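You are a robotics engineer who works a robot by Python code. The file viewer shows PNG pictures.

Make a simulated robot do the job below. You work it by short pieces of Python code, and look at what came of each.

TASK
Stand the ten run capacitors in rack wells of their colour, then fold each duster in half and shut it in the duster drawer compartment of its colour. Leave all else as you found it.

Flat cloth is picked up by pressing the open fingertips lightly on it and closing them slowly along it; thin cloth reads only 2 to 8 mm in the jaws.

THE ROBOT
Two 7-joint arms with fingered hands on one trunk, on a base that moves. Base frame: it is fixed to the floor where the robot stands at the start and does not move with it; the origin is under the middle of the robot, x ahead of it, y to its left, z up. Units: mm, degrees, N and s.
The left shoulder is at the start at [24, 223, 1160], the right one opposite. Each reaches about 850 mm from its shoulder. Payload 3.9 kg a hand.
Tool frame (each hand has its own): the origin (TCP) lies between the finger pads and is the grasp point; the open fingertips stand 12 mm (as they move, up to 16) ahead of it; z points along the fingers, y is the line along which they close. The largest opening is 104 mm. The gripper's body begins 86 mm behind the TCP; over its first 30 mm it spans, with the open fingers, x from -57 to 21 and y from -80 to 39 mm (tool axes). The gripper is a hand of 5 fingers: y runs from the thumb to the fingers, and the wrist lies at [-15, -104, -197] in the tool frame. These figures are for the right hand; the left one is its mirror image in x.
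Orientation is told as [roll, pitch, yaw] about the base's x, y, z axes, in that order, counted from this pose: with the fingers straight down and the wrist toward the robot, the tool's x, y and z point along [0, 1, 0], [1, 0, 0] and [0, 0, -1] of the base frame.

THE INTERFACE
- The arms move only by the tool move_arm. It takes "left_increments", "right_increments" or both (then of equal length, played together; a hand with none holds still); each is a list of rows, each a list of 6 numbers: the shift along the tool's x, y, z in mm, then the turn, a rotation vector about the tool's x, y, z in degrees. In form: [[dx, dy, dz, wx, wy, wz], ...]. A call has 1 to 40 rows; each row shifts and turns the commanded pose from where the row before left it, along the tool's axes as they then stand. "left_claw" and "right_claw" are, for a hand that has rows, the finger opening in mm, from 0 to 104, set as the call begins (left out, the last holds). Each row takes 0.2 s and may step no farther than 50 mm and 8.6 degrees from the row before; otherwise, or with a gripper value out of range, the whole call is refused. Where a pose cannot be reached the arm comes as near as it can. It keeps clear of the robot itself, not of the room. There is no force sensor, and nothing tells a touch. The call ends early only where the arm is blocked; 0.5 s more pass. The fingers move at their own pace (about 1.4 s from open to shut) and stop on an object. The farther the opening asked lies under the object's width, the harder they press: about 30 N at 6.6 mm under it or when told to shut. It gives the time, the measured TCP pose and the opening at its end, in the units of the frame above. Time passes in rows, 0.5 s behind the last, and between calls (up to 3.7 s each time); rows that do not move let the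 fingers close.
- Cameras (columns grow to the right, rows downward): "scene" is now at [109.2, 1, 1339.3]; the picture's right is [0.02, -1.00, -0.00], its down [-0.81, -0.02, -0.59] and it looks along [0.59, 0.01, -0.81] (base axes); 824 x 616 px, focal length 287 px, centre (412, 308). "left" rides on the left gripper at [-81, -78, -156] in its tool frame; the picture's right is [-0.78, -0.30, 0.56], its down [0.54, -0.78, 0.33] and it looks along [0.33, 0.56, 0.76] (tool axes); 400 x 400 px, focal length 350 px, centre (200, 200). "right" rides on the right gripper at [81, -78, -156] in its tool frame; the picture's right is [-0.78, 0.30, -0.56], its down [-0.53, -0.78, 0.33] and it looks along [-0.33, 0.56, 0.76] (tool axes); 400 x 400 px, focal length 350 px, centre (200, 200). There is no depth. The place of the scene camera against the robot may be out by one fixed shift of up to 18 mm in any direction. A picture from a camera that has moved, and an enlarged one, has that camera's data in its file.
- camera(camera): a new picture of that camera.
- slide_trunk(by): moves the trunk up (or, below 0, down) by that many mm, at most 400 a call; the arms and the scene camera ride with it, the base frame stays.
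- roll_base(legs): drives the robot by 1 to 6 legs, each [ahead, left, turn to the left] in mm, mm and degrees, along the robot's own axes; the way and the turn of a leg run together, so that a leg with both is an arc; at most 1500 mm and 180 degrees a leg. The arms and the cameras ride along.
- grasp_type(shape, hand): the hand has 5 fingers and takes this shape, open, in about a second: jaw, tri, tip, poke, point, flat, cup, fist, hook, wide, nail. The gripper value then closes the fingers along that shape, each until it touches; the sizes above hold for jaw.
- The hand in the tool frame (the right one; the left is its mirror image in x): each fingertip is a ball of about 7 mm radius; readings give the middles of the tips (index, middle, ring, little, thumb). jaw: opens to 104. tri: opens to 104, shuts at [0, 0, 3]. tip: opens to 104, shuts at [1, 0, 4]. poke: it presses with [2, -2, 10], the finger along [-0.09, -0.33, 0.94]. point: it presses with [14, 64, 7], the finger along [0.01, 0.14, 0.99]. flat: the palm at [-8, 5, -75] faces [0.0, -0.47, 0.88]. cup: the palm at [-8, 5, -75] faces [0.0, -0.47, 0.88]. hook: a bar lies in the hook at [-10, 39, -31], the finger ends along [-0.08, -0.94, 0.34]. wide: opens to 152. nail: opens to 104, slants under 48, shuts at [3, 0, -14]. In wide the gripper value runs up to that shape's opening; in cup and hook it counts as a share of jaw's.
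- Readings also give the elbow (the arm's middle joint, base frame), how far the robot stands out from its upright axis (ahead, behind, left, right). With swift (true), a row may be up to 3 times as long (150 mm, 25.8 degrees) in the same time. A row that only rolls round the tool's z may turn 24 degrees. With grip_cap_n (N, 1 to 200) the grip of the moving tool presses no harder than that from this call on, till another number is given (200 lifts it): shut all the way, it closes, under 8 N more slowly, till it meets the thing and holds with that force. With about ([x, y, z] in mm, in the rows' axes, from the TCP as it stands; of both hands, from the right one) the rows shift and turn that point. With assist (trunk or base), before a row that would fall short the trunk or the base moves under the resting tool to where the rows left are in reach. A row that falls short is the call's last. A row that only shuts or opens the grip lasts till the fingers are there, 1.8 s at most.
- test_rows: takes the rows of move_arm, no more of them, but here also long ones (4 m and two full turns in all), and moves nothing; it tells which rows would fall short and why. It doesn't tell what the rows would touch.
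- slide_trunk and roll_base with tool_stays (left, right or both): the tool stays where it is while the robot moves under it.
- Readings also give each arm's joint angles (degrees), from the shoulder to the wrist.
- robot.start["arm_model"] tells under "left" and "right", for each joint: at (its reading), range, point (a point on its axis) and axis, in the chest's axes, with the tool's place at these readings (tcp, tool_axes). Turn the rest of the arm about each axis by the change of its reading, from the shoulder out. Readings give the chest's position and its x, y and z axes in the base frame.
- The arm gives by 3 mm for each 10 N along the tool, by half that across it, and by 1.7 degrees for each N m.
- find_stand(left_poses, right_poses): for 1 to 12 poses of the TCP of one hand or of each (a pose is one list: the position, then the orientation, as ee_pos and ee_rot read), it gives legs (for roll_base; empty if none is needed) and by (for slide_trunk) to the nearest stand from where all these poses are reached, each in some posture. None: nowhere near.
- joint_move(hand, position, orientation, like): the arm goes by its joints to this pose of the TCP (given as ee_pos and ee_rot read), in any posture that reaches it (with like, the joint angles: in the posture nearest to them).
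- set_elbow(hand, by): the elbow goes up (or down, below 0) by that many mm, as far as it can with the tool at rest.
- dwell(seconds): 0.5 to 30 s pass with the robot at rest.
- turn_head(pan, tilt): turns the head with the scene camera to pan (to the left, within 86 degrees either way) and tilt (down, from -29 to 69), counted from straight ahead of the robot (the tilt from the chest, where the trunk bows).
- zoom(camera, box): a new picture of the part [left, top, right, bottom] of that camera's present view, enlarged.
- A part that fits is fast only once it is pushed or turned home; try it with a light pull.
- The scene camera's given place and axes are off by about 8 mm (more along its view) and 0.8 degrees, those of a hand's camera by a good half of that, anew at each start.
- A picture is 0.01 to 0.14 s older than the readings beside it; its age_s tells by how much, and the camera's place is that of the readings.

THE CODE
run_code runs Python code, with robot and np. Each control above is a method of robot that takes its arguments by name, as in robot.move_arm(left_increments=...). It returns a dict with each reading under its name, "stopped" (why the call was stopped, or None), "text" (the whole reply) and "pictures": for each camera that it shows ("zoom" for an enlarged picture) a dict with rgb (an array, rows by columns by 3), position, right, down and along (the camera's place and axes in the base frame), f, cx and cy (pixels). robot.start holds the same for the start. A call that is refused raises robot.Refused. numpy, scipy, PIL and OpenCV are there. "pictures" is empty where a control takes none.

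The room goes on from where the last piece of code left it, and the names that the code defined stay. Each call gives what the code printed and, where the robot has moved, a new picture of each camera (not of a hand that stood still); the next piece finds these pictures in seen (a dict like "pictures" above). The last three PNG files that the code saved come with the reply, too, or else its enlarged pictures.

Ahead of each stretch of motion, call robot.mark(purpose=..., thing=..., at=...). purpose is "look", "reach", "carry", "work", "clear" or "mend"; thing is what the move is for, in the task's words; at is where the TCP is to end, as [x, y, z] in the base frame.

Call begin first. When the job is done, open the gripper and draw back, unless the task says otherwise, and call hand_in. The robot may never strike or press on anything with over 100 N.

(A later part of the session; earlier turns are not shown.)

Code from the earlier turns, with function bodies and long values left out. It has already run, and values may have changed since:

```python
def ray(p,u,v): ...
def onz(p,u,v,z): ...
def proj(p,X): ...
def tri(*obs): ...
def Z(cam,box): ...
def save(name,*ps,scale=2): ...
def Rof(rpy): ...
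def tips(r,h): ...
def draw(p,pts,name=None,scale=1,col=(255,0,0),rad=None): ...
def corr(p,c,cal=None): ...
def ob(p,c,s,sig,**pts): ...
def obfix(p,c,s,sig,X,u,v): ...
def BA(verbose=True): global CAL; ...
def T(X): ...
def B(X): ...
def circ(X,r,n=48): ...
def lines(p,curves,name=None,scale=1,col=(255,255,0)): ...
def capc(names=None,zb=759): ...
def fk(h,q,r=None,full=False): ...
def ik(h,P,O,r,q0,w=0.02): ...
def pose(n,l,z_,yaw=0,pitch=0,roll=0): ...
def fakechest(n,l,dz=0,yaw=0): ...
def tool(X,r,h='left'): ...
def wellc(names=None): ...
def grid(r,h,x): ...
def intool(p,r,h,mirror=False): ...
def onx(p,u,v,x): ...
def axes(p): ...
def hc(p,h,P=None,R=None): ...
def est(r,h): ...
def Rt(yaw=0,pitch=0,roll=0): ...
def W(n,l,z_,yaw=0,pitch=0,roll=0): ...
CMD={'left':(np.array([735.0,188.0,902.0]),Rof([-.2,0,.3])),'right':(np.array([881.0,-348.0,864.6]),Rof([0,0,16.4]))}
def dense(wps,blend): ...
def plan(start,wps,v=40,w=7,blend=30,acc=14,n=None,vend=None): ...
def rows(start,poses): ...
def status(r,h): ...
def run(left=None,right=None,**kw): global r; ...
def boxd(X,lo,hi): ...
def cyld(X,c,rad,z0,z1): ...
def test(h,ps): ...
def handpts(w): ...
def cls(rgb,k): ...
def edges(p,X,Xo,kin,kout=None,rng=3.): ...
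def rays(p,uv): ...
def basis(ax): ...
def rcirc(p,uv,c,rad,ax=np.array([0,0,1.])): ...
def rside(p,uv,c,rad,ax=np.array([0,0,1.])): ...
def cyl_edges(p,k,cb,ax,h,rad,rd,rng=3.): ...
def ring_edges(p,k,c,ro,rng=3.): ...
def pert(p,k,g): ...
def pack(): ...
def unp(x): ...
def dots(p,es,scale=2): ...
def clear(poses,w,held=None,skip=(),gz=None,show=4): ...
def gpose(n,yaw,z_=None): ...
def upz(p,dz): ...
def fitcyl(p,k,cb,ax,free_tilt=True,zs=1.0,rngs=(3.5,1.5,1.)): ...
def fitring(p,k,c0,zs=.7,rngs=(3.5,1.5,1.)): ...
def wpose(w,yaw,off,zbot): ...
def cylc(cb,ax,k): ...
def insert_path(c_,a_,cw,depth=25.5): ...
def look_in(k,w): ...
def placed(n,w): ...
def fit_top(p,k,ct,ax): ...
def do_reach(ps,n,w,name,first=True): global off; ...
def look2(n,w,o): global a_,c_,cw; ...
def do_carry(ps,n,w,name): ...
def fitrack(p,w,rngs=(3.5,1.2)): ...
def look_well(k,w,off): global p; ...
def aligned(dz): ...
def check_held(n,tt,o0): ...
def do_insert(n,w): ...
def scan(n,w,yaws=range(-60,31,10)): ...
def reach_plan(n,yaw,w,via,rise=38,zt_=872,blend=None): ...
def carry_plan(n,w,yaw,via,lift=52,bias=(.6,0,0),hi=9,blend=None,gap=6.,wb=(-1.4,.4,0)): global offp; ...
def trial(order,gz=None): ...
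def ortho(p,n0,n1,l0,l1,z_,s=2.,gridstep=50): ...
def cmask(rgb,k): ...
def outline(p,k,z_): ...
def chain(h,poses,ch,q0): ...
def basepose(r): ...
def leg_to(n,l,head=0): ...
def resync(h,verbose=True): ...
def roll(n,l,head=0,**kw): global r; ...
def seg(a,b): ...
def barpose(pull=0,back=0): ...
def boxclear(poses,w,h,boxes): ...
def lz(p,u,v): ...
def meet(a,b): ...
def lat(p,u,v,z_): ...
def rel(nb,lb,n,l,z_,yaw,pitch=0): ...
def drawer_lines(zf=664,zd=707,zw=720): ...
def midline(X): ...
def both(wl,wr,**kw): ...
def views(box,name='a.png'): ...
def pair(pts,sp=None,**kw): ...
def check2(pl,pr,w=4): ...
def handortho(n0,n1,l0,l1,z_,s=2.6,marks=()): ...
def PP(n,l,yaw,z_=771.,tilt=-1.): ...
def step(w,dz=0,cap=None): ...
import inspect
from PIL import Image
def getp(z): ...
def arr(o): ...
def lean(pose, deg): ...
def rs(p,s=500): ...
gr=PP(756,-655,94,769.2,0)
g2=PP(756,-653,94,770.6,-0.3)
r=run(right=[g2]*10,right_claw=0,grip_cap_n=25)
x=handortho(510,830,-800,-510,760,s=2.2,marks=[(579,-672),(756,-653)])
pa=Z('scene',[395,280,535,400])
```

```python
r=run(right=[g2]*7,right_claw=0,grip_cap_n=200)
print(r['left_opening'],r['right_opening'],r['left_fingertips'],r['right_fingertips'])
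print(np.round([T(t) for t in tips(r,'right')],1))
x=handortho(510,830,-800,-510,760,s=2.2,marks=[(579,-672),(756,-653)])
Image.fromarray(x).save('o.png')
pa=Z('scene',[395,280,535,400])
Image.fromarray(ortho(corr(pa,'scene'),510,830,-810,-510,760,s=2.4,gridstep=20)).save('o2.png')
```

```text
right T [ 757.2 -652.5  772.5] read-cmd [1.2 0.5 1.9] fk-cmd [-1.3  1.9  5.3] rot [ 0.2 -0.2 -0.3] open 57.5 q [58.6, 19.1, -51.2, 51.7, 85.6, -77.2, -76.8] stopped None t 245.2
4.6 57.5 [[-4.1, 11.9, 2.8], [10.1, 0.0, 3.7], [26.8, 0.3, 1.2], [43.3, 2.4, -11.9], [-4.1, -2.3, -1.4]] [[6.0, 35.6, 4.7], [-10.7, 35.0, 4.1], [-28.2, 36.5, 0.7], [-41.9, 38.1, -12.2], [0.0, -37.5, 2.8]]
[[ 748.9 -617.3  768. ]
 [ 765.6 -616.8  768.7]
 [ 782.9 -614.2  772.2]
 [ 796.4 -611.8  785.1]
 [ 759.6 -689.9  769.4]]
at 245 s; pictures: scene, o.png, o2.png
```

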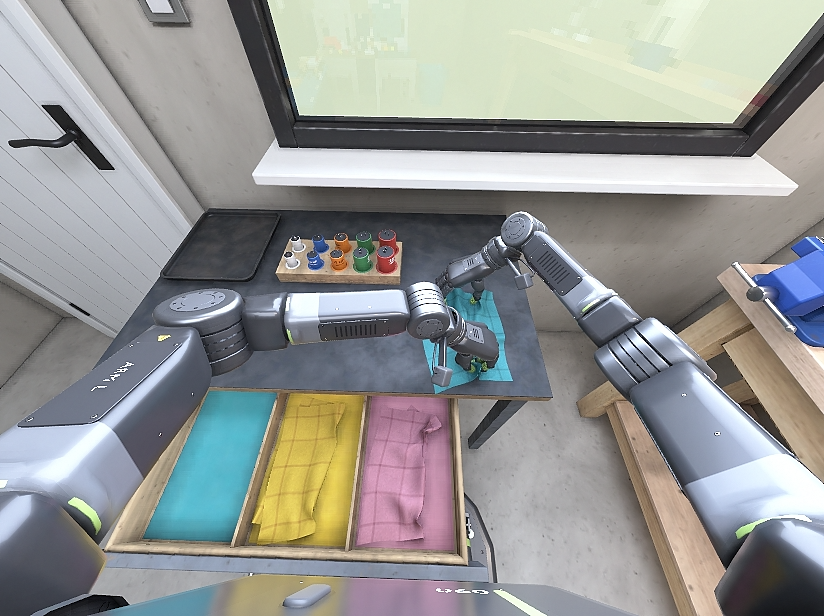

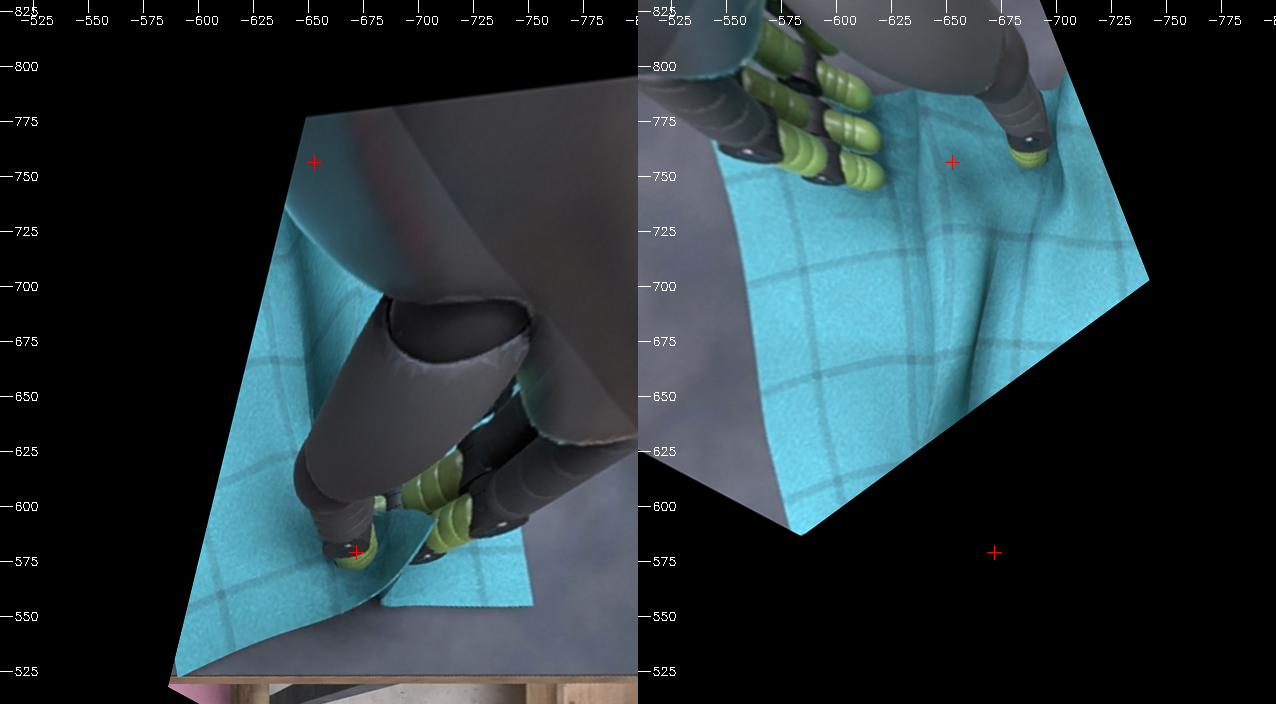

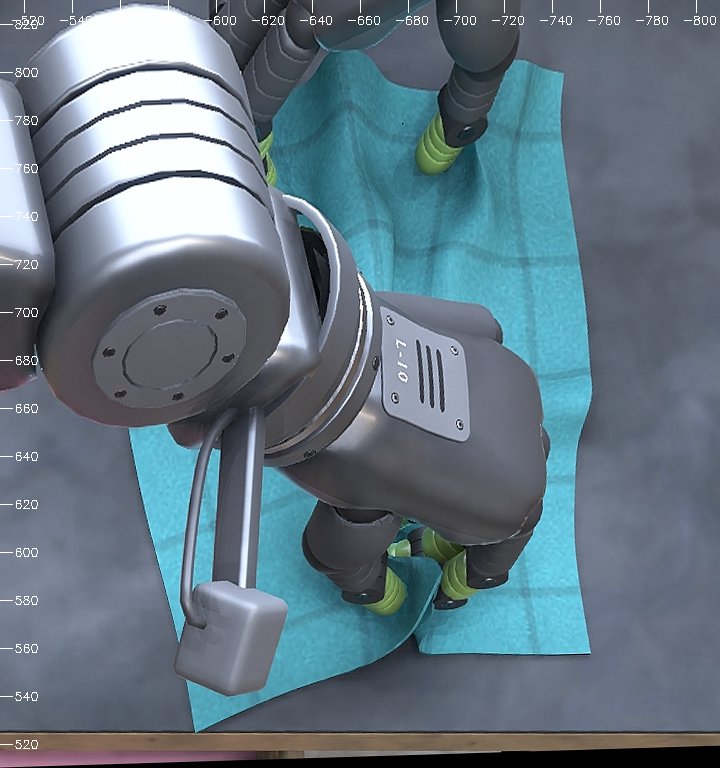

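```python
g3=PP(756,-653,94,775.0,-0.3)
r=run(right=[g3]*7,right_claw=0)
print(r['left_opening'],r['right_opening'],r['left_fingertips'],r['right_fingertips'])
print(np.round([T(t) for t in tips(r,'right')],1))
print(r['text'][-400:])
x=handortho(510,830,-800,-510,760,s=2.2,marks=[(579,-672),(756,-653)])
Image.fromarray(x).save('o.png')
pa=Z('scene',[395,280,535,400])
Image.fromarray(ortho(corr(pa,'scene'),510,830,-810,-510,760,s=2.4,gridstep=20)).save('o2.png')
```

```text
right T [ 756.5 -652.6  773.7] read-cmd [ 0.5  0.4 -1.3] fk-cmd [-1.5  0.9  1.1] rot [ 0.1  0.  -0.3] open 55.4 q [58.6, 19.2, -51.1, 52.0, 85.7, -77.5, -76.5] stopped None t 246.8
4.6 55.4 [[-4.1, 11.9, 2.8], [10.1, 0.0, 3.7], [26.8, 0.3, 1.2], [43.3, 2.4, -11.9], [-4.1, -2.3, -1.4]] [[6.0, 35.6, 4.7], [-10.7, 35.0, 4.1], [-28.2, 36.5, 0.7], [-41.9, 38.1, -12.2], [0.1, -36.2, 2.9]]
[[ 748.2 -617.4  769.2]
 [ 765.  -617.   769.8]
 [ 782.3 -614.4  773.3]
 [ 795.9 -612.   786.2]
 [ 758.7 -688.7  770.5]]
5, -76.5]
right_elbow: [721.4, -673.1, 993.2]
right joints allow a turn about the tool's z of: [120.0, -30.0]
trunk travel left (down, up): [-276.0, 115.0]
robot x, y, heading: [349.3, -454.6, 17.1]
stands out: [625.0, 380.0, 327.0, 395.0]
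chest position: [336.7, -462.0, 1162.6]
chest axes: [[0.9546, 0.2938, -0.0503], [-0.2941, 0.9558, 0.0006], [0.0482, 0.0142, 0.9987]]
head pan, tilt: [1.2, 50.9]
at 249 s; pictures: scene, o.png, o2.png
```

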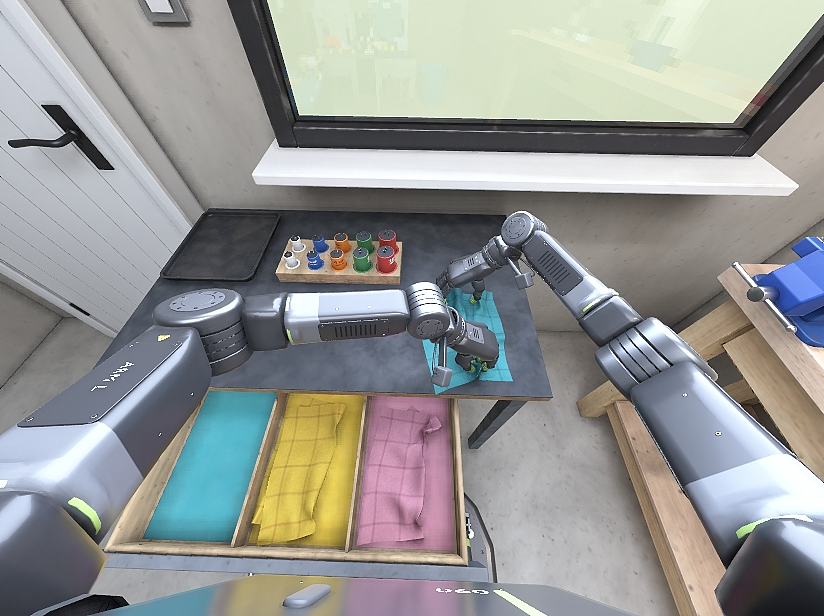

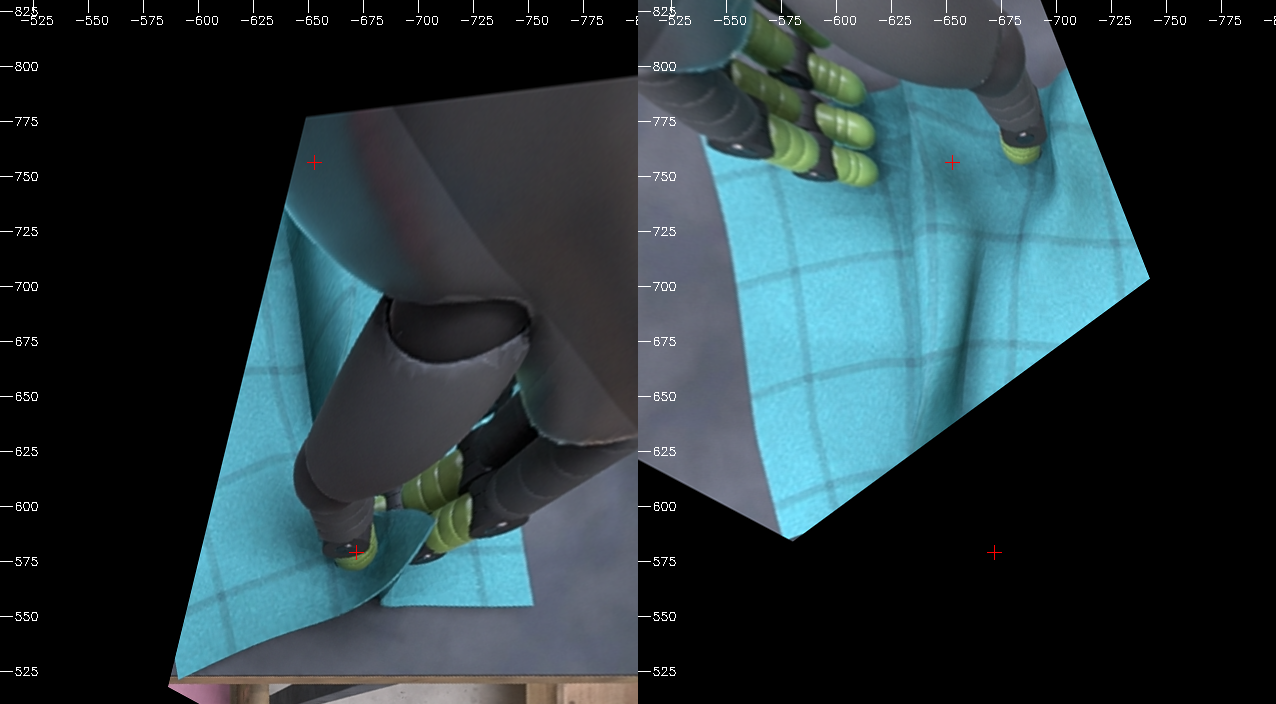

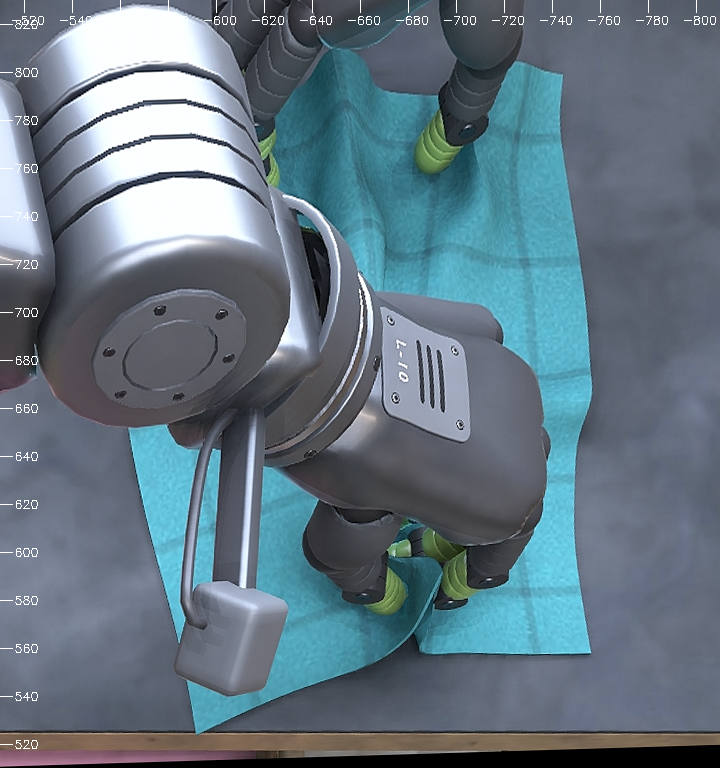

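```python
import dis,io
s=io.StringIO(); dis.dis(run,file=s); t=s.getvalue()
print('\n'.join(l[20:] for l in t.splitlines() if any(k in l for k in ('LOAD_','STORE_','CALL','KW','JUMP')))[:3500])
print(r['text'])
```

```text
FAST               3 (a)
AST                0 (left)
MP_IF_FALSE       83 (to L1)
AST                1 (right)
MP_IF_FALSE       76 (to L1)
LOBAL              1 (max + NULL)
LOBAL              3 (len + NULL)
AST                0 (left)
                   1
LOBAL              3 (len + NULL)
AST                1 (right)
                   1
                   2
FAST_LOAD_FAST    64 (N, left)
AST                0 (left)
ONST               1 (-1)
AST                4 (N)
LOBAL              3 (len + NULL)
AST                0 (left)
                   1
FAST_LOAD_FAST     1 (left, right)
AST                1 (right)
ONST               1 (-1)
AST                4 (N)
LOBAL              3 (len + NULL)
AST                1 (right)
                   1
FAST               1 (right)
ONST               2 ('left')
AST                0 (left)
ONST               3 ('right')
AST                1 (right)
FAST_STORE_FAST   86 (h, ps)
AST                6 (ps)
MP_IF_TRUE         2 (to L3)
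ACKWARD           14 (to L2)
LOBAL              5 (rows + NULL)
LOBAL              6 (CMD)
AST                5 (h)
AST                6 (ps)
                   2
AST_LOAD_FAST     53 (a, h)
ONST               4 ('_increments')
SUBSCR
ACKWARD           40 (to L2)
LOBAL              8 (robot)
TTR               10 (move_arm)
ONST               7 (())
AST                3 (a)
AST                2 (kw)
UNCTION_EX         1
GLOBAL             6 (r)
ONST               2 ('left')
AST                0 (left)
ONST               3 ('right')
AST                1 (right)
FAST_STORE_FAST   86 (h, ps)
AST                6 (ps)
MP_IF_TRUE         2 (to L6)
ACKWARD           14 (to L5)
AST                6 (ps)
ONST               1 (-1)
LOBAL              6 (CMD)
AST                5 (h)
SUBSCR
LOBAL             15 (status + NULL)
LOBAL             12 (r)
AST                5 (h)
                   2
ACKWARD           44 (to L5)
LOBAL             12 (r)
ONST               5 ('stopped')
MP_IF_FALSE       18 (to L8)
LOBAL             17 (print + NULL)
LOBAL             12 (r)
ONST               6 ('text')
                   1
LOBAL             12 (r)
time_s: 246.8
left_ee_pos: [751.5, -468.3, 772.5]
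left_ee_rot: [0.2, -0.9, -69.0]
left_opening: 4.6
left_shape: jaw
left_fingertips: [[-4.1, 11.9, 2.8], [10.1, 0.0, 3.7], [26.8, 0.3, 1.2], [43.3, 2.4, -11.9], [-4.1, -2.3, -1.4]]
left_joint angles: [65.5, 11.8, -90.9, 89.4, 68.7, -46.0, -9.2]
left_elbow: [572.1, -108.0, 1011.4]
right_ee_pos: [915.3, -400.5, 773.7]
right_ee_rot: [0.0, -0.4, 110.8]
right_opening: 55.4
right_shape: jaw
right_fingertips: [[6.0, 35.6, 4.7], [-10.7, 35.0, 4.1], [-28.2, 36.5, 0.7], [-41.9, 38.1, -12.2], [0.1, -36.2, 2.9]]
right_joint angles: [58.6, 19.2, -51.1, 52.0, 85.7, -77.5, -76.5]
right_elbow: [721.4, -673.1, 993.2]
right joints allow a turn about the tool's z of: [120.0, -30.0]
trunk travel left (down, up): [-276.0, 115.0]
robot x, y, heading: [349.3, -454.6, 17.1]
stands out: [625.0, 380.0, 327.0, 395.0]
chest position: [336.7, -462.0, 1162.6]
chest axes: [[0.9546, 0.2938, -0.0503], [-0.2941, 0.9558, 0.0006], [0.0482, 0.0142, 0.9987]]
head pan, tilt: [1.2, 50.9]
at 249 s; pictures: none, as the robot has not moved
```

```python
g4=PP(756,-651,94,770.4,-0.8)
ps=[upz(g4,11),upz(g4,17),upz(g4,15),upz(g4,8),upz(g4,3),g4]
r=run(right=ps,right_claw=66,grip_cap_n=25)
print(r['left_opening'],r['right_opening'],r['left_fingertips'],r['right_fingertips'])
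print(np.round([T(t) for t in tips(r,'right')],1))
x=handortho(510,830,-800,-510,760,s=2.2,marks=[(579,-672),(756,-651)])
Image.fromarray(x).save('o.png')
pa=Z('scene',[395,280,535,400])
Image.fromarray(ortho(corr(pa,'scene'),510,830,-810,-510,760,s=2.4,gridstep=20)).save('o2.png')
```

```text
right T [ 756.9 -650.2  772.3] read-cmd [0.9 0.8 1.9] fk-cmd [-0.6  0.8  4.7] rot [-0.   0.  -0.2] open 65.3 q [58.5, 18.7, -50.6, 51.1, 85.7, -77.4, -77.1] stopped None t 252.3
4.6 65.3 [[-4.1, 11.9, 2.8], [10.1, 0.0, 3.7], [26.8, 0.3, 1.2], [43.3, 2.4, -11.9], [-4.1, -2.3, -1.4]] [[5.9, 38.6, 3.5], [-12.0, 40.4, 3.7], [-27.8, 40.5, 0.0], [-41.9, 42.5, -12.8], [-0.4, -41.1, 3.0]]
[[ 748.5 -612.   769.3]
 [ 766.3 -609.1  769.2]
 [ 782.  -608.   772.9]
 [ 796.  -605.2  785.7]
 [ 760.  -691.1  768.7]]
at 252 s; pictures: scene, right, o.png, o2.png
```

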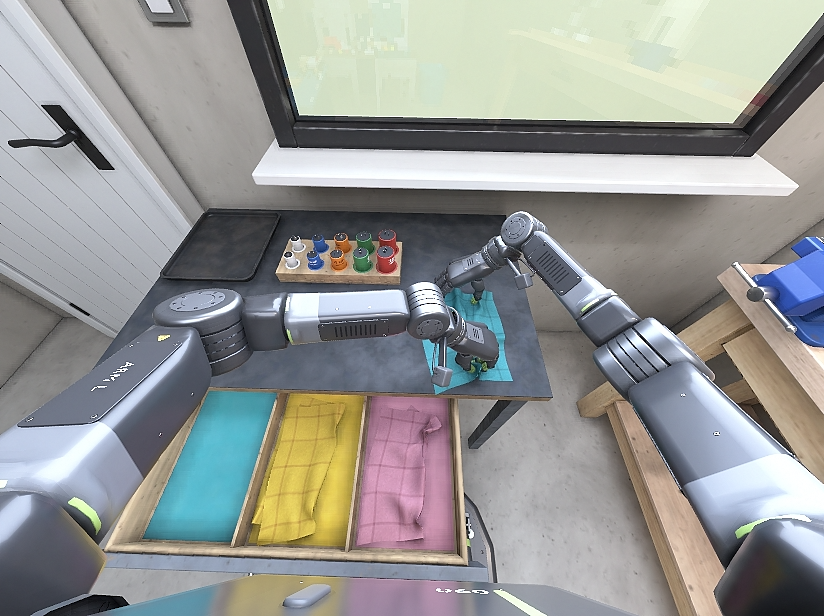

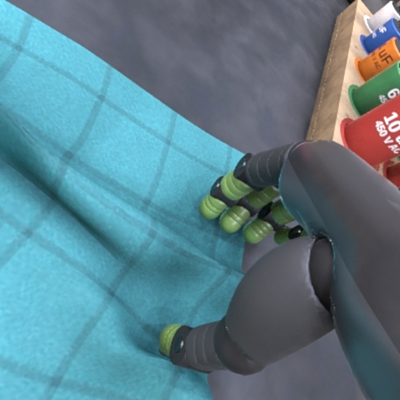

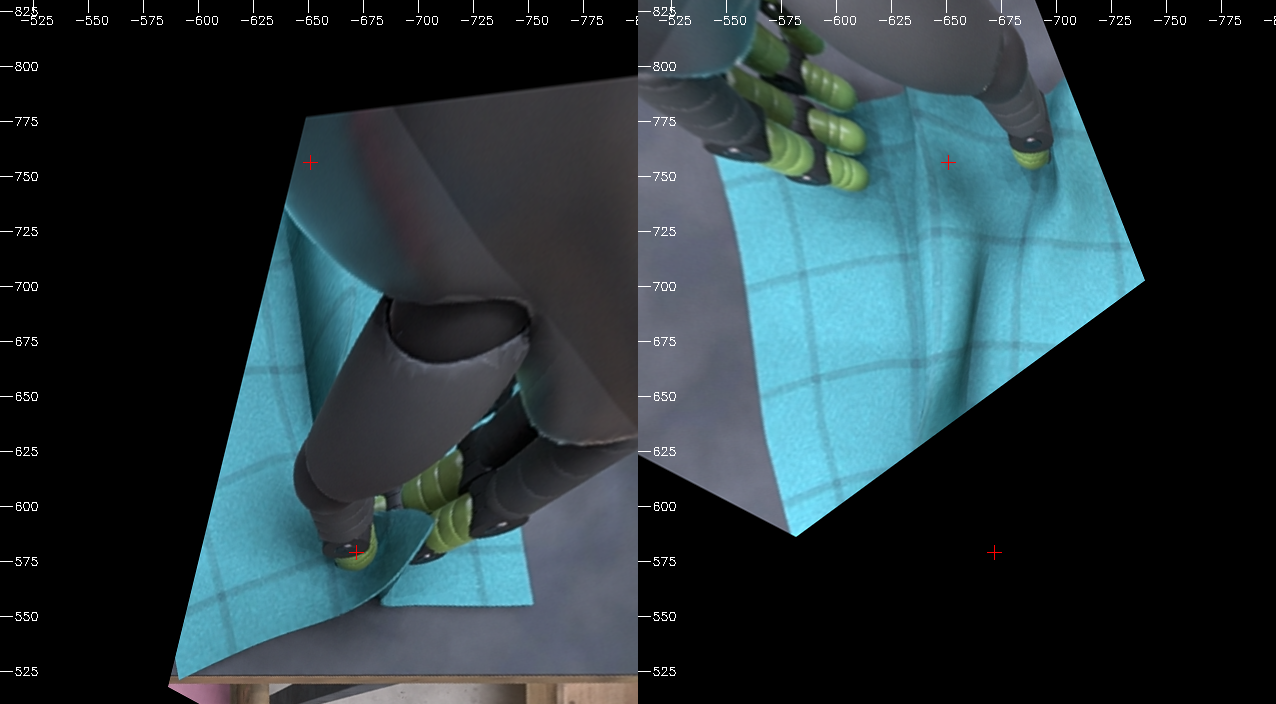

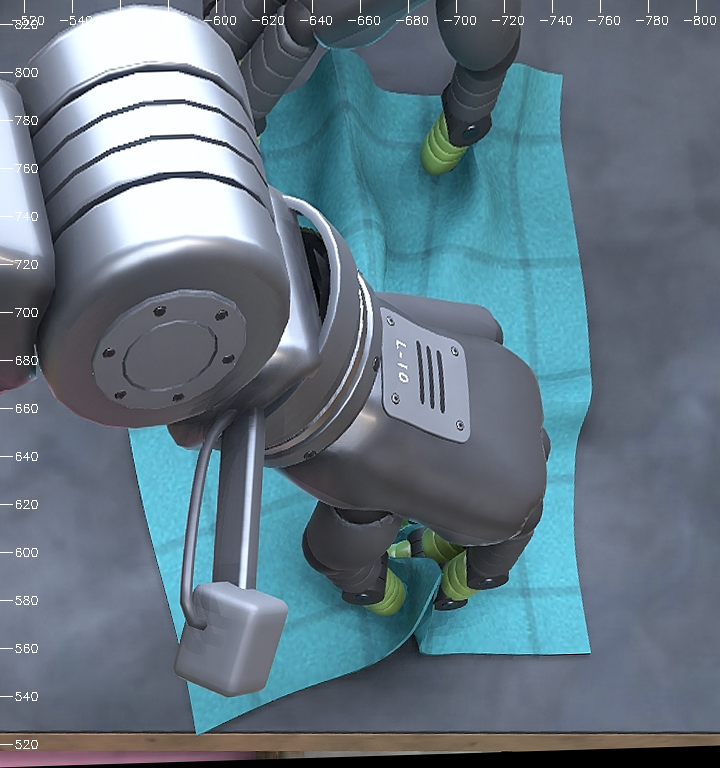

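```python
r=run(right=[g4]*10,right_claw=0,grip_cap_n=25)
print(r['left_opening'],r['right_opening'],r['left_fingertips'],r['right_fingertips'])
print(np.round([T(t) for t in tips(r,'right')],1))
x=handortho(510,830,-800,-510,760,s=2.2,marks=[(579,-672),(756,-651)])
Image.fromarray(x).save('o.png')
pa=Z('scene',[395,280,535,400])
Image.fromarray(ortho(corr(pa,'scene'),510,830,-810,-510,760,s=2.4,gridstep=20)).save('o2.png')
```

```text
right T [ 757.3 -650.4  771.8] read-cmd [1.3 0.6 1.4] fk-cmd [-1.1  1.1  2.3] rot [-0.   0.1 -0.2] open 24.6 q [58.4, 18.6, -50.7, 50.9, 85.7, -77.3, -77.3] stopped None t 254.9
4.6 24.6 [[-4.1, 11.9, 2.8], [10.1, 0.0, 3.7], [26.8, 0.3, 1.2], [43.3, 2.4, -11.9], [-4.1, -2.3, -1.4]] [[4.2, 1.2, 0.9], [-10.3, 21.7, 2.4], [-27.5, 14.2, -0.3], [-42.9, 16.3, -12.0], [0.6, -13.0, -0.5]]
[[ 753.  -649.5  770.9]
 [ 766.1 -628.1  769.7]
 [ 783.8 -634.5  772.3]
 [ 799.1 -631.5  784. ]
 [ 757.5 -663.4  772.1]]
at 256 s; pictures: scene, right, o.png, o2.png
```

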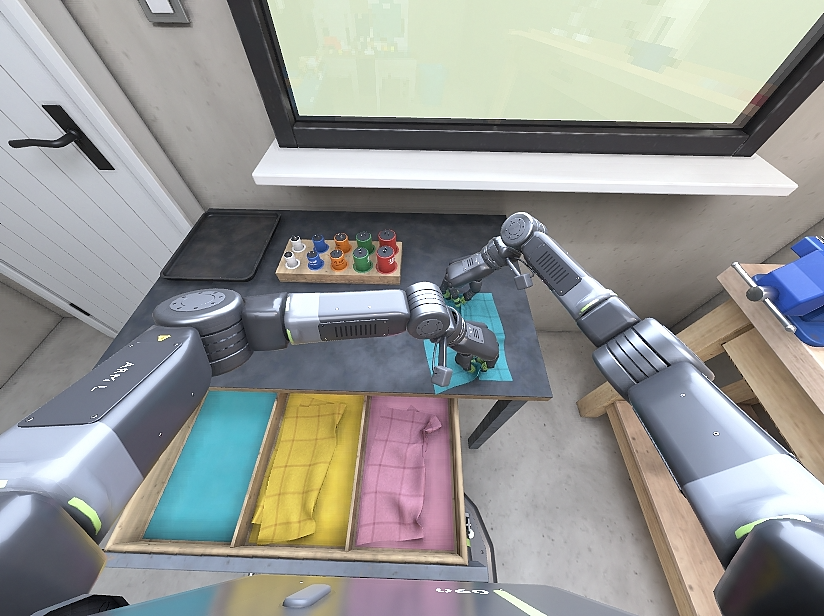

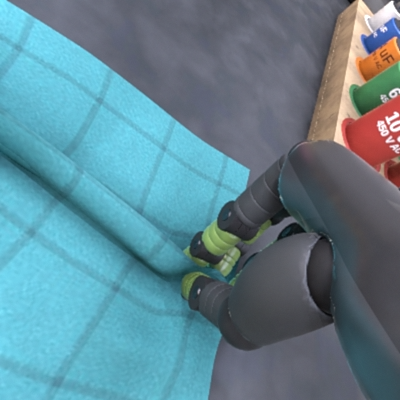

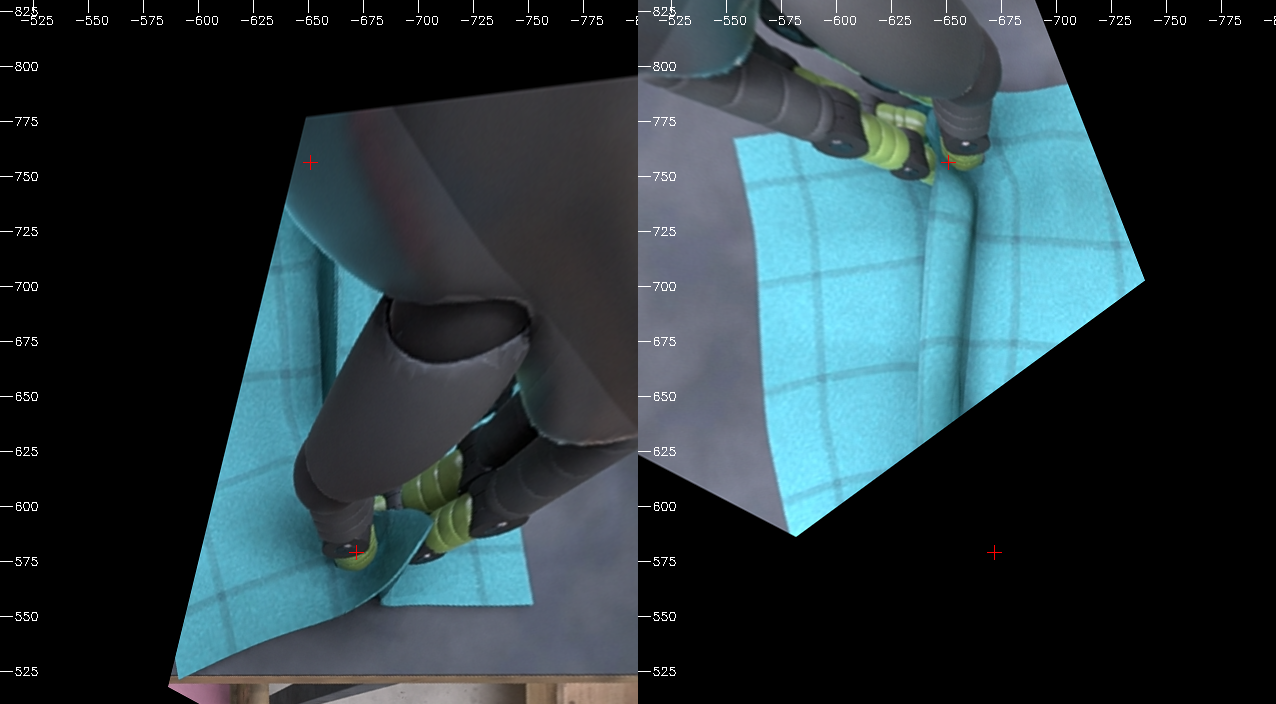

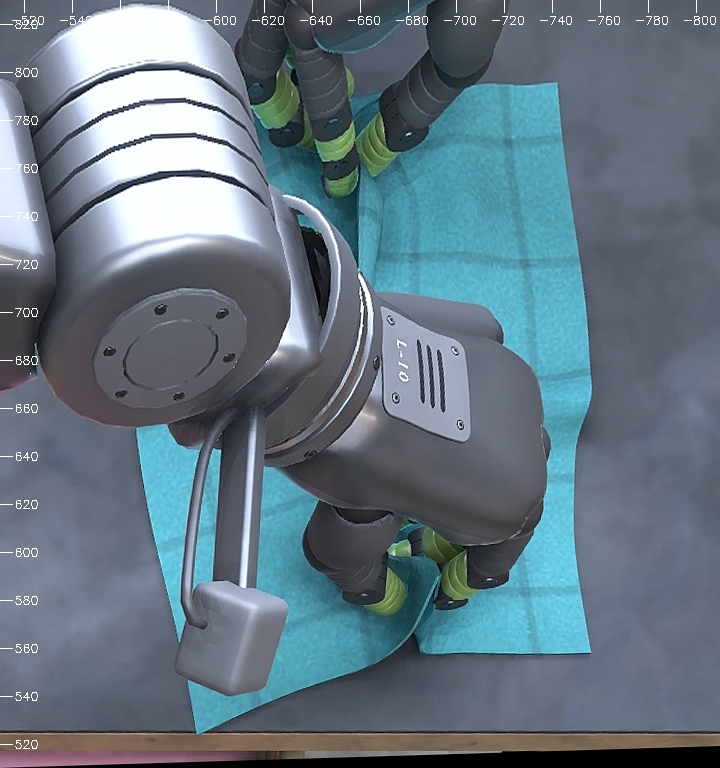

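```python
ul=W(577,-655,884,-90); ur=W(753,-653,884,89)
robot.mark(purpose='work',thing='cyan duster',at=[float(x) for x in ul[0]])
gl0=CMD['left']; gr0=CMD['right']
pl0=[upz(gl0,3),upz(gl0,6),upz(gl0,9)]; pr0=[upz(gr0,2),upz(gr0,5),upz(gr0,8)]
sv=dict(CMD); CMD['left']=pl0[-1]; CMD['right']=pr0[-1]
pl,pr=both([upz(gl0,45),ul],[upz(gr0,44),ur],v=20,acc=6,blend=20)
CMD.update(sv)
pl=pl0+pl; pr=pr0+pr
check2(pl,pr)
r=run(left=pl,right=pr)
print(r['left_opening'],r['right_opening'],r['left_fingertips'],r['right_fingertips'])
for bl in (-130,-190,-250):
    fc=fakechest(40,bl)
    for (l,z) in [(-268,790),(-120,683)]:
        a=ik('left',*W(300,l,z,-90),fc,np.array(r['left_joint angles']))
        b=ik('right',*lean(W(476,l,z,89),12 if z<700 else 0),fc,np.array(r['right_joint angles']))
        print(bl,l,z,[np.round(x,1) for x in a],[np.round(x,1) for x in b])
print([j['range'] for j in robot.start['arm_model']['right']['joints']] if 'joints' in robot.start['arm_model']['right'] else robot.start['arm_model']['right'].keys())
```

```text
12 L {'top': (2.8, 0, 9), 'front': (269.1, 0, 62), 'wl': (511.8, 0, 61), 'd1': (353.9, 0, 61), 'd2': (212.3, 0, 26), 'wr': (44.3, 0, 31), 'floor': (99.2, 0, 31)}
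  R {'top': (3.0, 0, 9), 'front': (431.6, 0, 62), 'wl': (578.9, 0, 40), 'd1': (403.0, 0, 40), 'd2': (243.9, 0, 7), 'wr': (147.4, 0, 9), 'floor': (173.2, 0, 9)}
every row is in reach

left T [ 576.4 -653.8  884.9] read-cmd [-0.6  1.2  0.9] fk-cmd [-2.2  1.1  1. ] rot [-0. -0.  0.] open 4.2 q [76.3, 14.9, -84.7, 99.0, 79.2, -56.6, -8.4] stopped None t 259.2
right T [ 752.6 -653.   882.8] read-cmd [-0.4  0.  -1.2] fk-cmd [-2.6  0.4  0.6] rot [-0.2 -0.1  0. ] open 3.0 q [64.4, 25.2, -49.8, 67.9, 86.6, -83.0, -57.9] stopped None t 259.2
4.2 3.0 [[-4.1, 11.9, 2.8], [10.1, 0.0, 3.7], [26.8, 0.3, 1.2], [43.3, 2.4, -11.9], [-4.1, -2.3, -1.4]] [[5.9, 1.1, 3.7], [-10.8, 7.2, 1.8], [-28.0, -0.1, 0.7], [-43.0, 2.7, -12.9], [-0.1, -9.6, 0.3]]
-130 -268 790 [array([ 60.5,  11.3, -92.1, 109.4,  51.5, -56. ,   9.6]), np.float64(0.0)] [array([ 43.8,  40.3, -50.1,  94.5,  83.9, -71.5, -52.9]), np.float64(0.0)]
-130 -120 683 [array([ 49.9,  36. , -96.4, 111.2,  51.3, -39.1, -10.4]), np.float64(0.0)] [array([ 36.3,  20.4, -59.1,  85.3,  56.4, -53.1, -48.5]), np.float64(0.0)]
-190 -268 790 [array([ 59.8,  22.2, -91.6, 117.6,  52.6, -54.9,   6.4]), np.float64(0.0)] [array([ 45.6,  32.9, -53. ,  94.2,  78.1, -71. , -46. ]), np.float64(0.0)]
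-190 -120 683 [array([ 51.9,  45.9, -98.9, 114.1,  58. , -34. , -19.1]), np.float64(0.0)] [array([ 38.3,  11.9, -61.7,  79.7,  51.4, -52.8, -44.1]), np.float64(0.0)]
-250 -268 790 [array([ 59.8,  33.7, -91.6, 123.9,  55.4, -52. ,   1.2]), np.float64(0.0)] [array([ 47.4,  24.9, -55.9,  91.8,  72.8, -70.5, -40.4]), np.float64(0.0)]
-250 -120 683 [array([  54.4,   55.2, -102. ,  114.8,   69.4,  -29.1,  -33.1]), np.float64(0.0)] [array([ 40.6,   3. , -64.3,  71.6,  48.2, -51.3, -41. ]), np.float64(0.0)]
dict_keys(['at', 'range', 'point', 'axis', 'slides', 'tcp', 'tool_axes'])
at 260 s; pictures: scene, right, left
```

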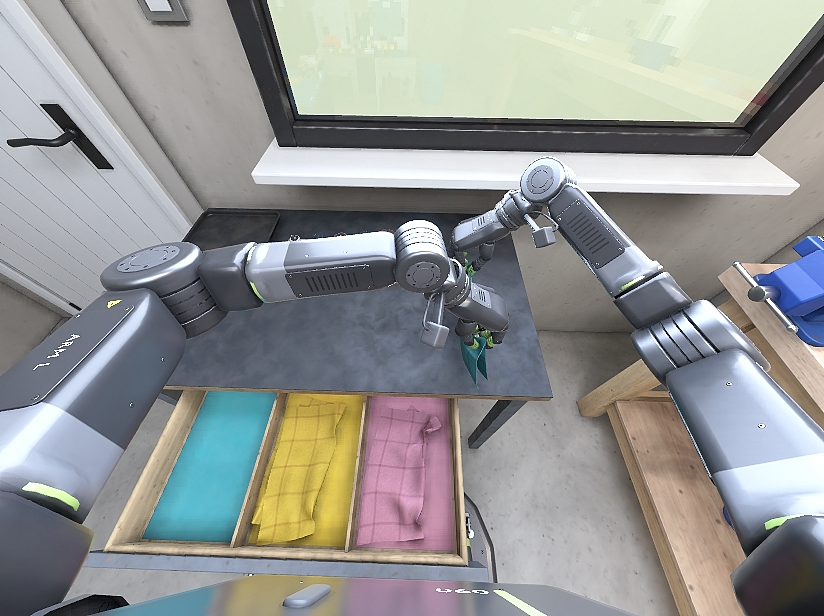

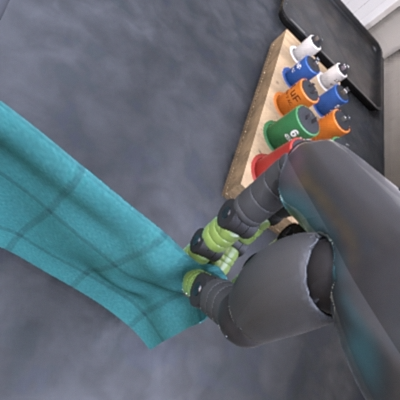

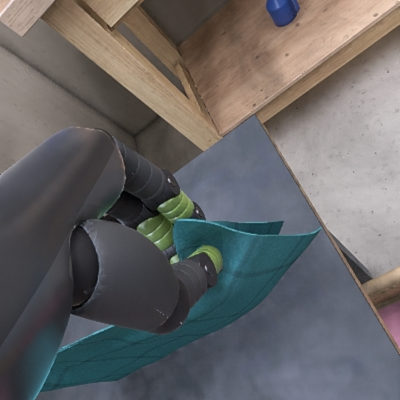

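```python
a=Z('scene',[450,325,510,395]); b=Z('left',[160,170,340,300]); c=Z('right',[100,220,260,380])
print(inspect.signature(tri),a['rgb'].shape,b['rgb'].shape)
```

```text
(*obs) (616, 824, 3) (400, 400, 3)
at 260 s; pictures: 428_zoom.png, 429_zoom.png, 430_zoom.png
```

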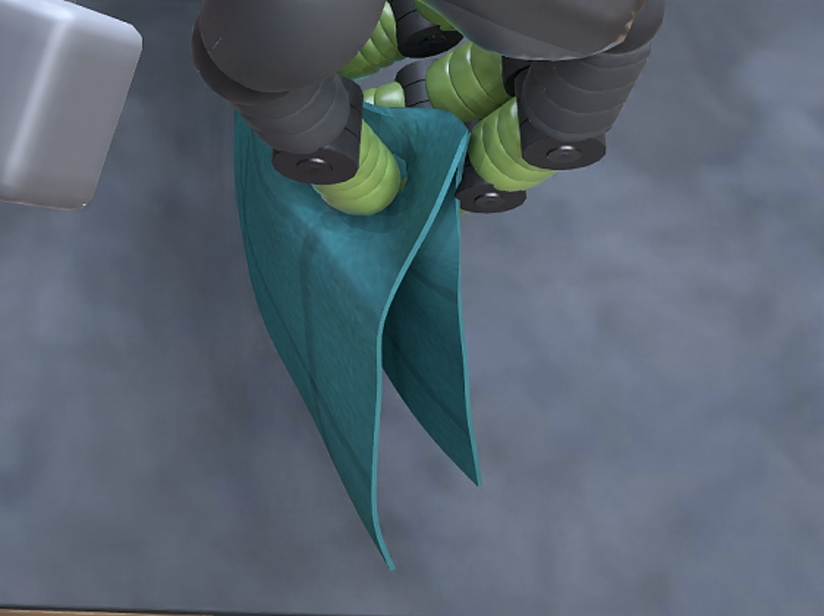

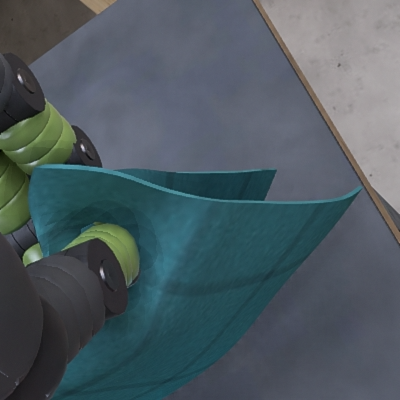

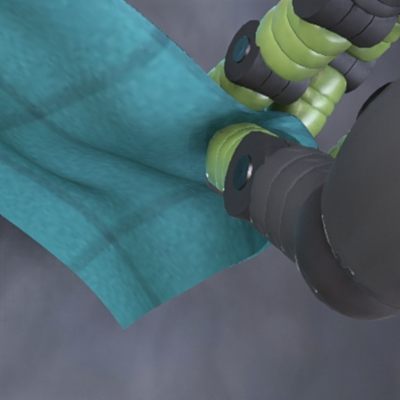

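```python
def ray(p,u,v):
    d=np.array(p['along'])+(u-p['cx'])/p['f']*np.array(p['right'])+(v-p['cy'])/p['f']*np.array(p['down'])
    return np.array(p['position'],float),d/np.linalg.norm(d)
def tri2(*rs_):
    A=np.zeros((3,3));bb=np.zeros(3)
    for o,d in rs_:
        M=np.eye(3)-np.outer(d,d);A+=M;bb+=M@o
    X=np.linalg.solve(A,bb)
    return T(X),[round(float(np.linalg.norm(np.cross(X-o,d))),1) for o,d in rs_]
sa=corr(a,'scene'); sb=hc(b,'left',*CMD['left'])
print('left layer',tri2(ray(sa,392,569),ray(sb,361,187)))
print('right layer',tri2(ray(sa,480,485),ray(sb,276,170)))
print('crest',tri2(ray(sa,468,127),ray(sb,35,168)))
```

```text
left layer (array([ 521.25, -669.15,  804.35]), [0.3, 0.3])
right layer (array([ 543.3 , -692.14,  797.96]), [0.1, 0.1])
crest (array([ 569.66, -668.17,  911.68]), [0.8, 0.8])
at 260 s; pictures: none, as the robot has not moved
```

```python
robot.mark(purpose='carry',thing='cyan duster',at=[float(x) for x in B(np.array([302,-183,682.]))])
roll(40,-110)
print(r['left_opening'],r['right_opening'])
wl=[W(312,5,880,-90),W(312,5,789,-90),W(310,-90,757,-90),W(305,-145,712,-90),W(302,-183,682,-90)]
wr=[W(488,7,880,89),lean(W(488,7,789,89),3),lean(W(486,-88,757,89),8),lean(W(481,-143,712,89),13),lean(W(478,-181,683,89),13)]
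pl,pr=both(wl,wr,v=26,acc=7,vend=4,blend=36)
print(len(pl))
check2(pl,pr)
for a_,b_ in zip(pl,pr): print(np.round(T(a_[0])),np.round(T(b_[0])))
```

```text
leg [-159.9, 427.3, 0.05] base [  42.87 -110.35    0.  ] 0.15000000000000213 took 3.8 None
left T [ 417.  -227.3  882.9] read-cmd [-0.3 -0.2 -1. ] fk-cmd [-0.3  0.2  2.5] rot [0. 0. 0.] open 4.2 q [76.3, 14.9, -84.7, 99.1, 79.2, -56.6, -8.4] stopped None t 263.0
right T [ 594. -224.  883.] read-cmd [ 0.1  0.2 -1.2] fk-cmd [-0.9 -0.2  1.2] rot [-0. -0. -0.] open 3.0 q [64.3, 25.1, -49.7, 67.8, 86.7, -83.0, -58.0] stopped None t 263.0
4.2 3.0
26
26 L {'top': (151.5, 0, 19), 'front': (13.9, 25, 7), 'wl': (32.8, 17, 31), 'd1': (19.9, 25, 14), 'd2': (206.3, 25, 40), 'wr': (398.1, 25, 40), 'floor': (7.5, 25, 9)}
  R {'top': (7.1, 21, 66), 'front': (97.4, 25, 62), 'wl': (30.9, 17, 9), 'd1': (25.2, 25, 26), 'd2': (174.2, 25, 61), 'wr': (326.9, 25, 61), 'floor': (6.6, 25, 9)}
every row is in reach

[ 415. -222.  884.] [ 592. -219.  884.]
[ 410. -211.  884.] [ 587. -208.  884.]
[ 402. -194.  883.] [ 579. -192.  884.]
[ 392. -172.  883.] [ 569. -169.  883.]
[ 382. -149.  883.] [ 558. -146.  883.]
[ 371. -126.  882.] [ 548. -123.  882.]
[ 361. -103.  882.] [ 537. -100.  882.]
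[350. -79. 881.] [527. -77. 882.]
[340. -56. 881.] [516. -54. 881.]
[329. -33. 881.] [505. -31. 881.]
[319. -11. 877.] [495.  -8. 877.]
[313.   4. 858.] [489.   6. 858.]
[312.   5. 832.] [488.   7. 832.]
[312.   2. 807.] [488.   5. 807.]
[312. -12. 787.] [488. -10. 787.]
[311. -34. 776.] [487. -32. 776.]
[311. -59. 768.] [487. -56. 768.]
[310. -82. 758.] [486. -80. 758.]
[ 309. -104.  745.] [ 485. -101.  745.]
[ 307. -124.  730.] [ 483. -121.  730.]
[ 305. -141.  716.] [ 481. -139.  716.]
[ 304. -155.  704.] [ 480. -153.  705.]
[ 303. -167.  695.] [ 479. -164.  696.]
[ 303. -175.  688.] [ 479. -173.  689.]
[ 302. -180.  684.] [ 478. -178.  685.]
[ 302. -183.  682.] [ 478. -181.  683.]
at 264 s; pictures: scene, right, left
```

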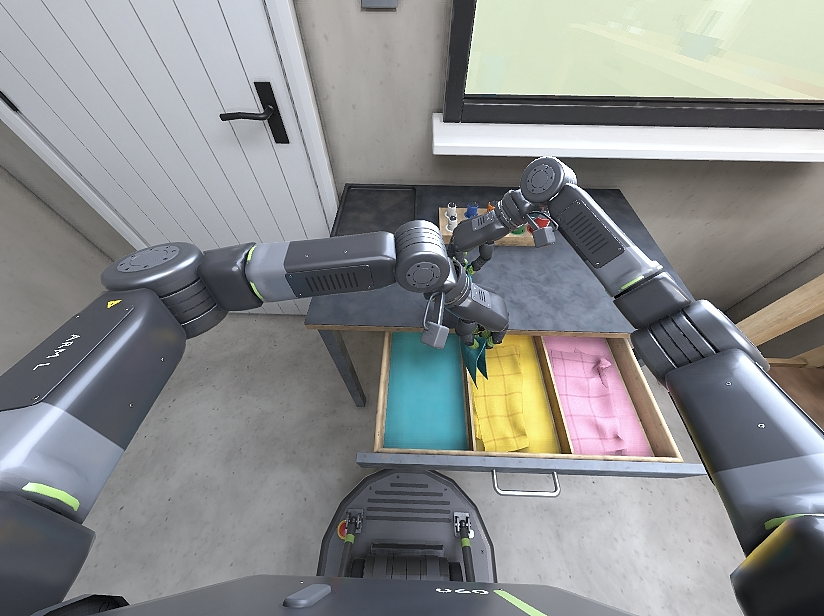

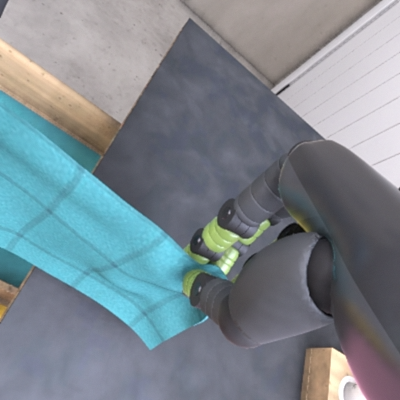

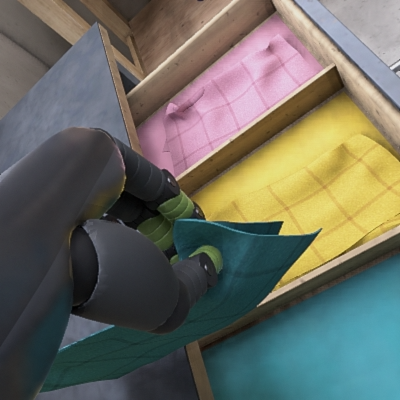

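```python
pr_=hc(robot.camera(camera='right')['pictures']['right'],'right',*CMD['right'])
o,d=ray(pr_,150,349)
for zz in (790,800,810):
    t=(zz-o[2])/d[2]; print(zz,np.round(T(o+t*d)-T(CMD['right'][0]),1))
o,d=ray(pr_,205,321)
for zz in (830,850,870,890):
    t=(zz-o[2])/d[2]; print(zz,np.round(T(o+t*d)-T(CMD['right'][0]),1))
pl_=hc(robot.camera(camera='left')['pictures']['left'],'left',*CMD['left'])
o,d=ray(pl_,45,389)
for zz in (780,790,800,810):
    t=(zz-o[2])/d[2]; print(zz,np.round(T(o+t*d)-T(CMD['right'][0]),1))
```

```text
790 [ 29.9 -31.4 -94.2]
800 [ 25.3 -33.2 -84.2]
810 [ 20.7 -35.  -74.2]
830 [ 44.2  -7.3 -54.2]
850 [ 31.9 -13.9 -34.2]
870 [ 19.6 -20.4 -14.2]
890 [  7.4 -26.9   5.8]
780 [ 101.   -24.4 -104.2]
790 [ 87.3 -20.5 -94.2]
800 [ 73.5 -16.6 -84.2]
810 [ 59.8 -12.8 -74.2]
at 264 s; pictures: none, as the robot has not moved
```

```python
wl=[W(319,6,880,-90),W(319,6,789,-90),W(316,-90,757,-90),W(308,-145,712,-90),W(304,-183,682,-90)]
wr=[W(494,8,880,89),lean(W(494,8,789,89),4),lean(W(491,-88,757,89),9),lean(W(483,-143,712,89),15),lean(W(479,-181,683,89),14)]
pl,pr=both(wl,wr,v=26,acc=7,vend=4,blend=36)
check2(pl,pr)
r=run(left=pl,right=pr)
a=Z('scene',[370,315,490,470]); b=Z('right',[0,0,400,400]); c=Z('left',[0,0,400,400])
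```

```text
26 L {'top': (151.4, 0, 19), 'front': (15.9, 25, 7), 'wl': (32.8, 17, 31), 'd1': (19.9, 25, 14), 'd2': (206.3, 25, 40), 'wr': (398.1, 25, 40), 'floor': (7.5, 25, 9)}
  R {'top': (6.9, 21, 67), 'front': (95.0, 25, 62), 'wl': (30.8, 17, 9), 'd1': (25.1, 25, 26), 'd2': (173.8, 25, 61), 'wr': (326.7, 25, 61), 'floor': (6.5, 25, 9)}
every row is in reach

left T [ 308.3 -160.4  699.4] read-cmd [ 4.3 22.6 17.4] fk-cmd [ 4.1 23.2 19.6] rot [-0.1 -0.1  0.1] open 4.1 q [48.8, 26.9, -92.0, 108.2, 49.4, -45.7, -6.6] stopped stopped in row 24 (right hand): the arm was blocked; the commanded pose is now the measured one t 269.0
right T [ 480.8 -136.6  734. ] read-cmd [ 1.8 44.4 51. ] fk-cmd [ 2.2 43.7 54.8] rot [ 7.1 -7.3  4.5] open 3.4 q [38.4, 32.9, -62.4, 98.6, 60.5, -43.7, -52.6] stopped stopped in row 24 (right hand): the arm was blocked; the commanded pose is now the measured one t 269.0
time_s: 269.0
left_ee_pos: [341.9, -62.4, 699.4]
left_ee_rot: [0.1, -0.1, -72.8]
left_opening: 4.1
left_shape: jaw
left_fingertips: [[-4.1, 11.9, 2.8], [9.4, -1.1, 4.0], [26.8, 0.3, 1.2], [43.3, 2.4, -11.9], [-5.5, -2.5, -1.1]]
left_joint angles: [48.8, 26.9, -92.0, 108.2, 49.4, -45.7, -6.6]
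left_elbow: [199.8, 313.1, 948.8]
right_ee_pos: [499.7, 11.3, 734.0]
right_ee_rot: [-23.2, -4.6, 111.1]
right_opening: 3.4
right_shape: jaw
right_fingertips: [[5.9, 1.1, 3.7], [-11.3, 8.1, 1.9], [-28.0, -0.1, 0.7], [-53.5, 8.3, -11.1], [0.3, -9.3, 1.2]]
right_joint angles: [38.4, 32.9, -62.4, 98.6, 60.5, -43.7, -52.6]
right_elbow: [372.5, -405.9, 932.7]
left joints allow a turn about the tool's z of: [80.0, -120.0]
right joints allow a turn about the tool's z of: [80.0, -170.0]
trunk travel left (down, up): [-277.0, 114.0]
robot x, y, heading: [72.5, -94.6, 17.1]
stands out: [494.0, 380.0, 413.0, 462.0]
chest position: [60.0, -99.3, 1162.6]
chest axes: [[0.955, 0.2923, -0.0504], [-0.2927, 0.9562, -0.0001], [0.0482, 0.0149, 0.9987]]
head pan, tilt: [1.2, 50.9]
stopped in row 24 (right hand): the arm was blocked; the commanded pose is now the measured one
at 269 s; pictures: scene, right, left, 438_zoom.png, 439_zoom.png, 440_zoom.png
```

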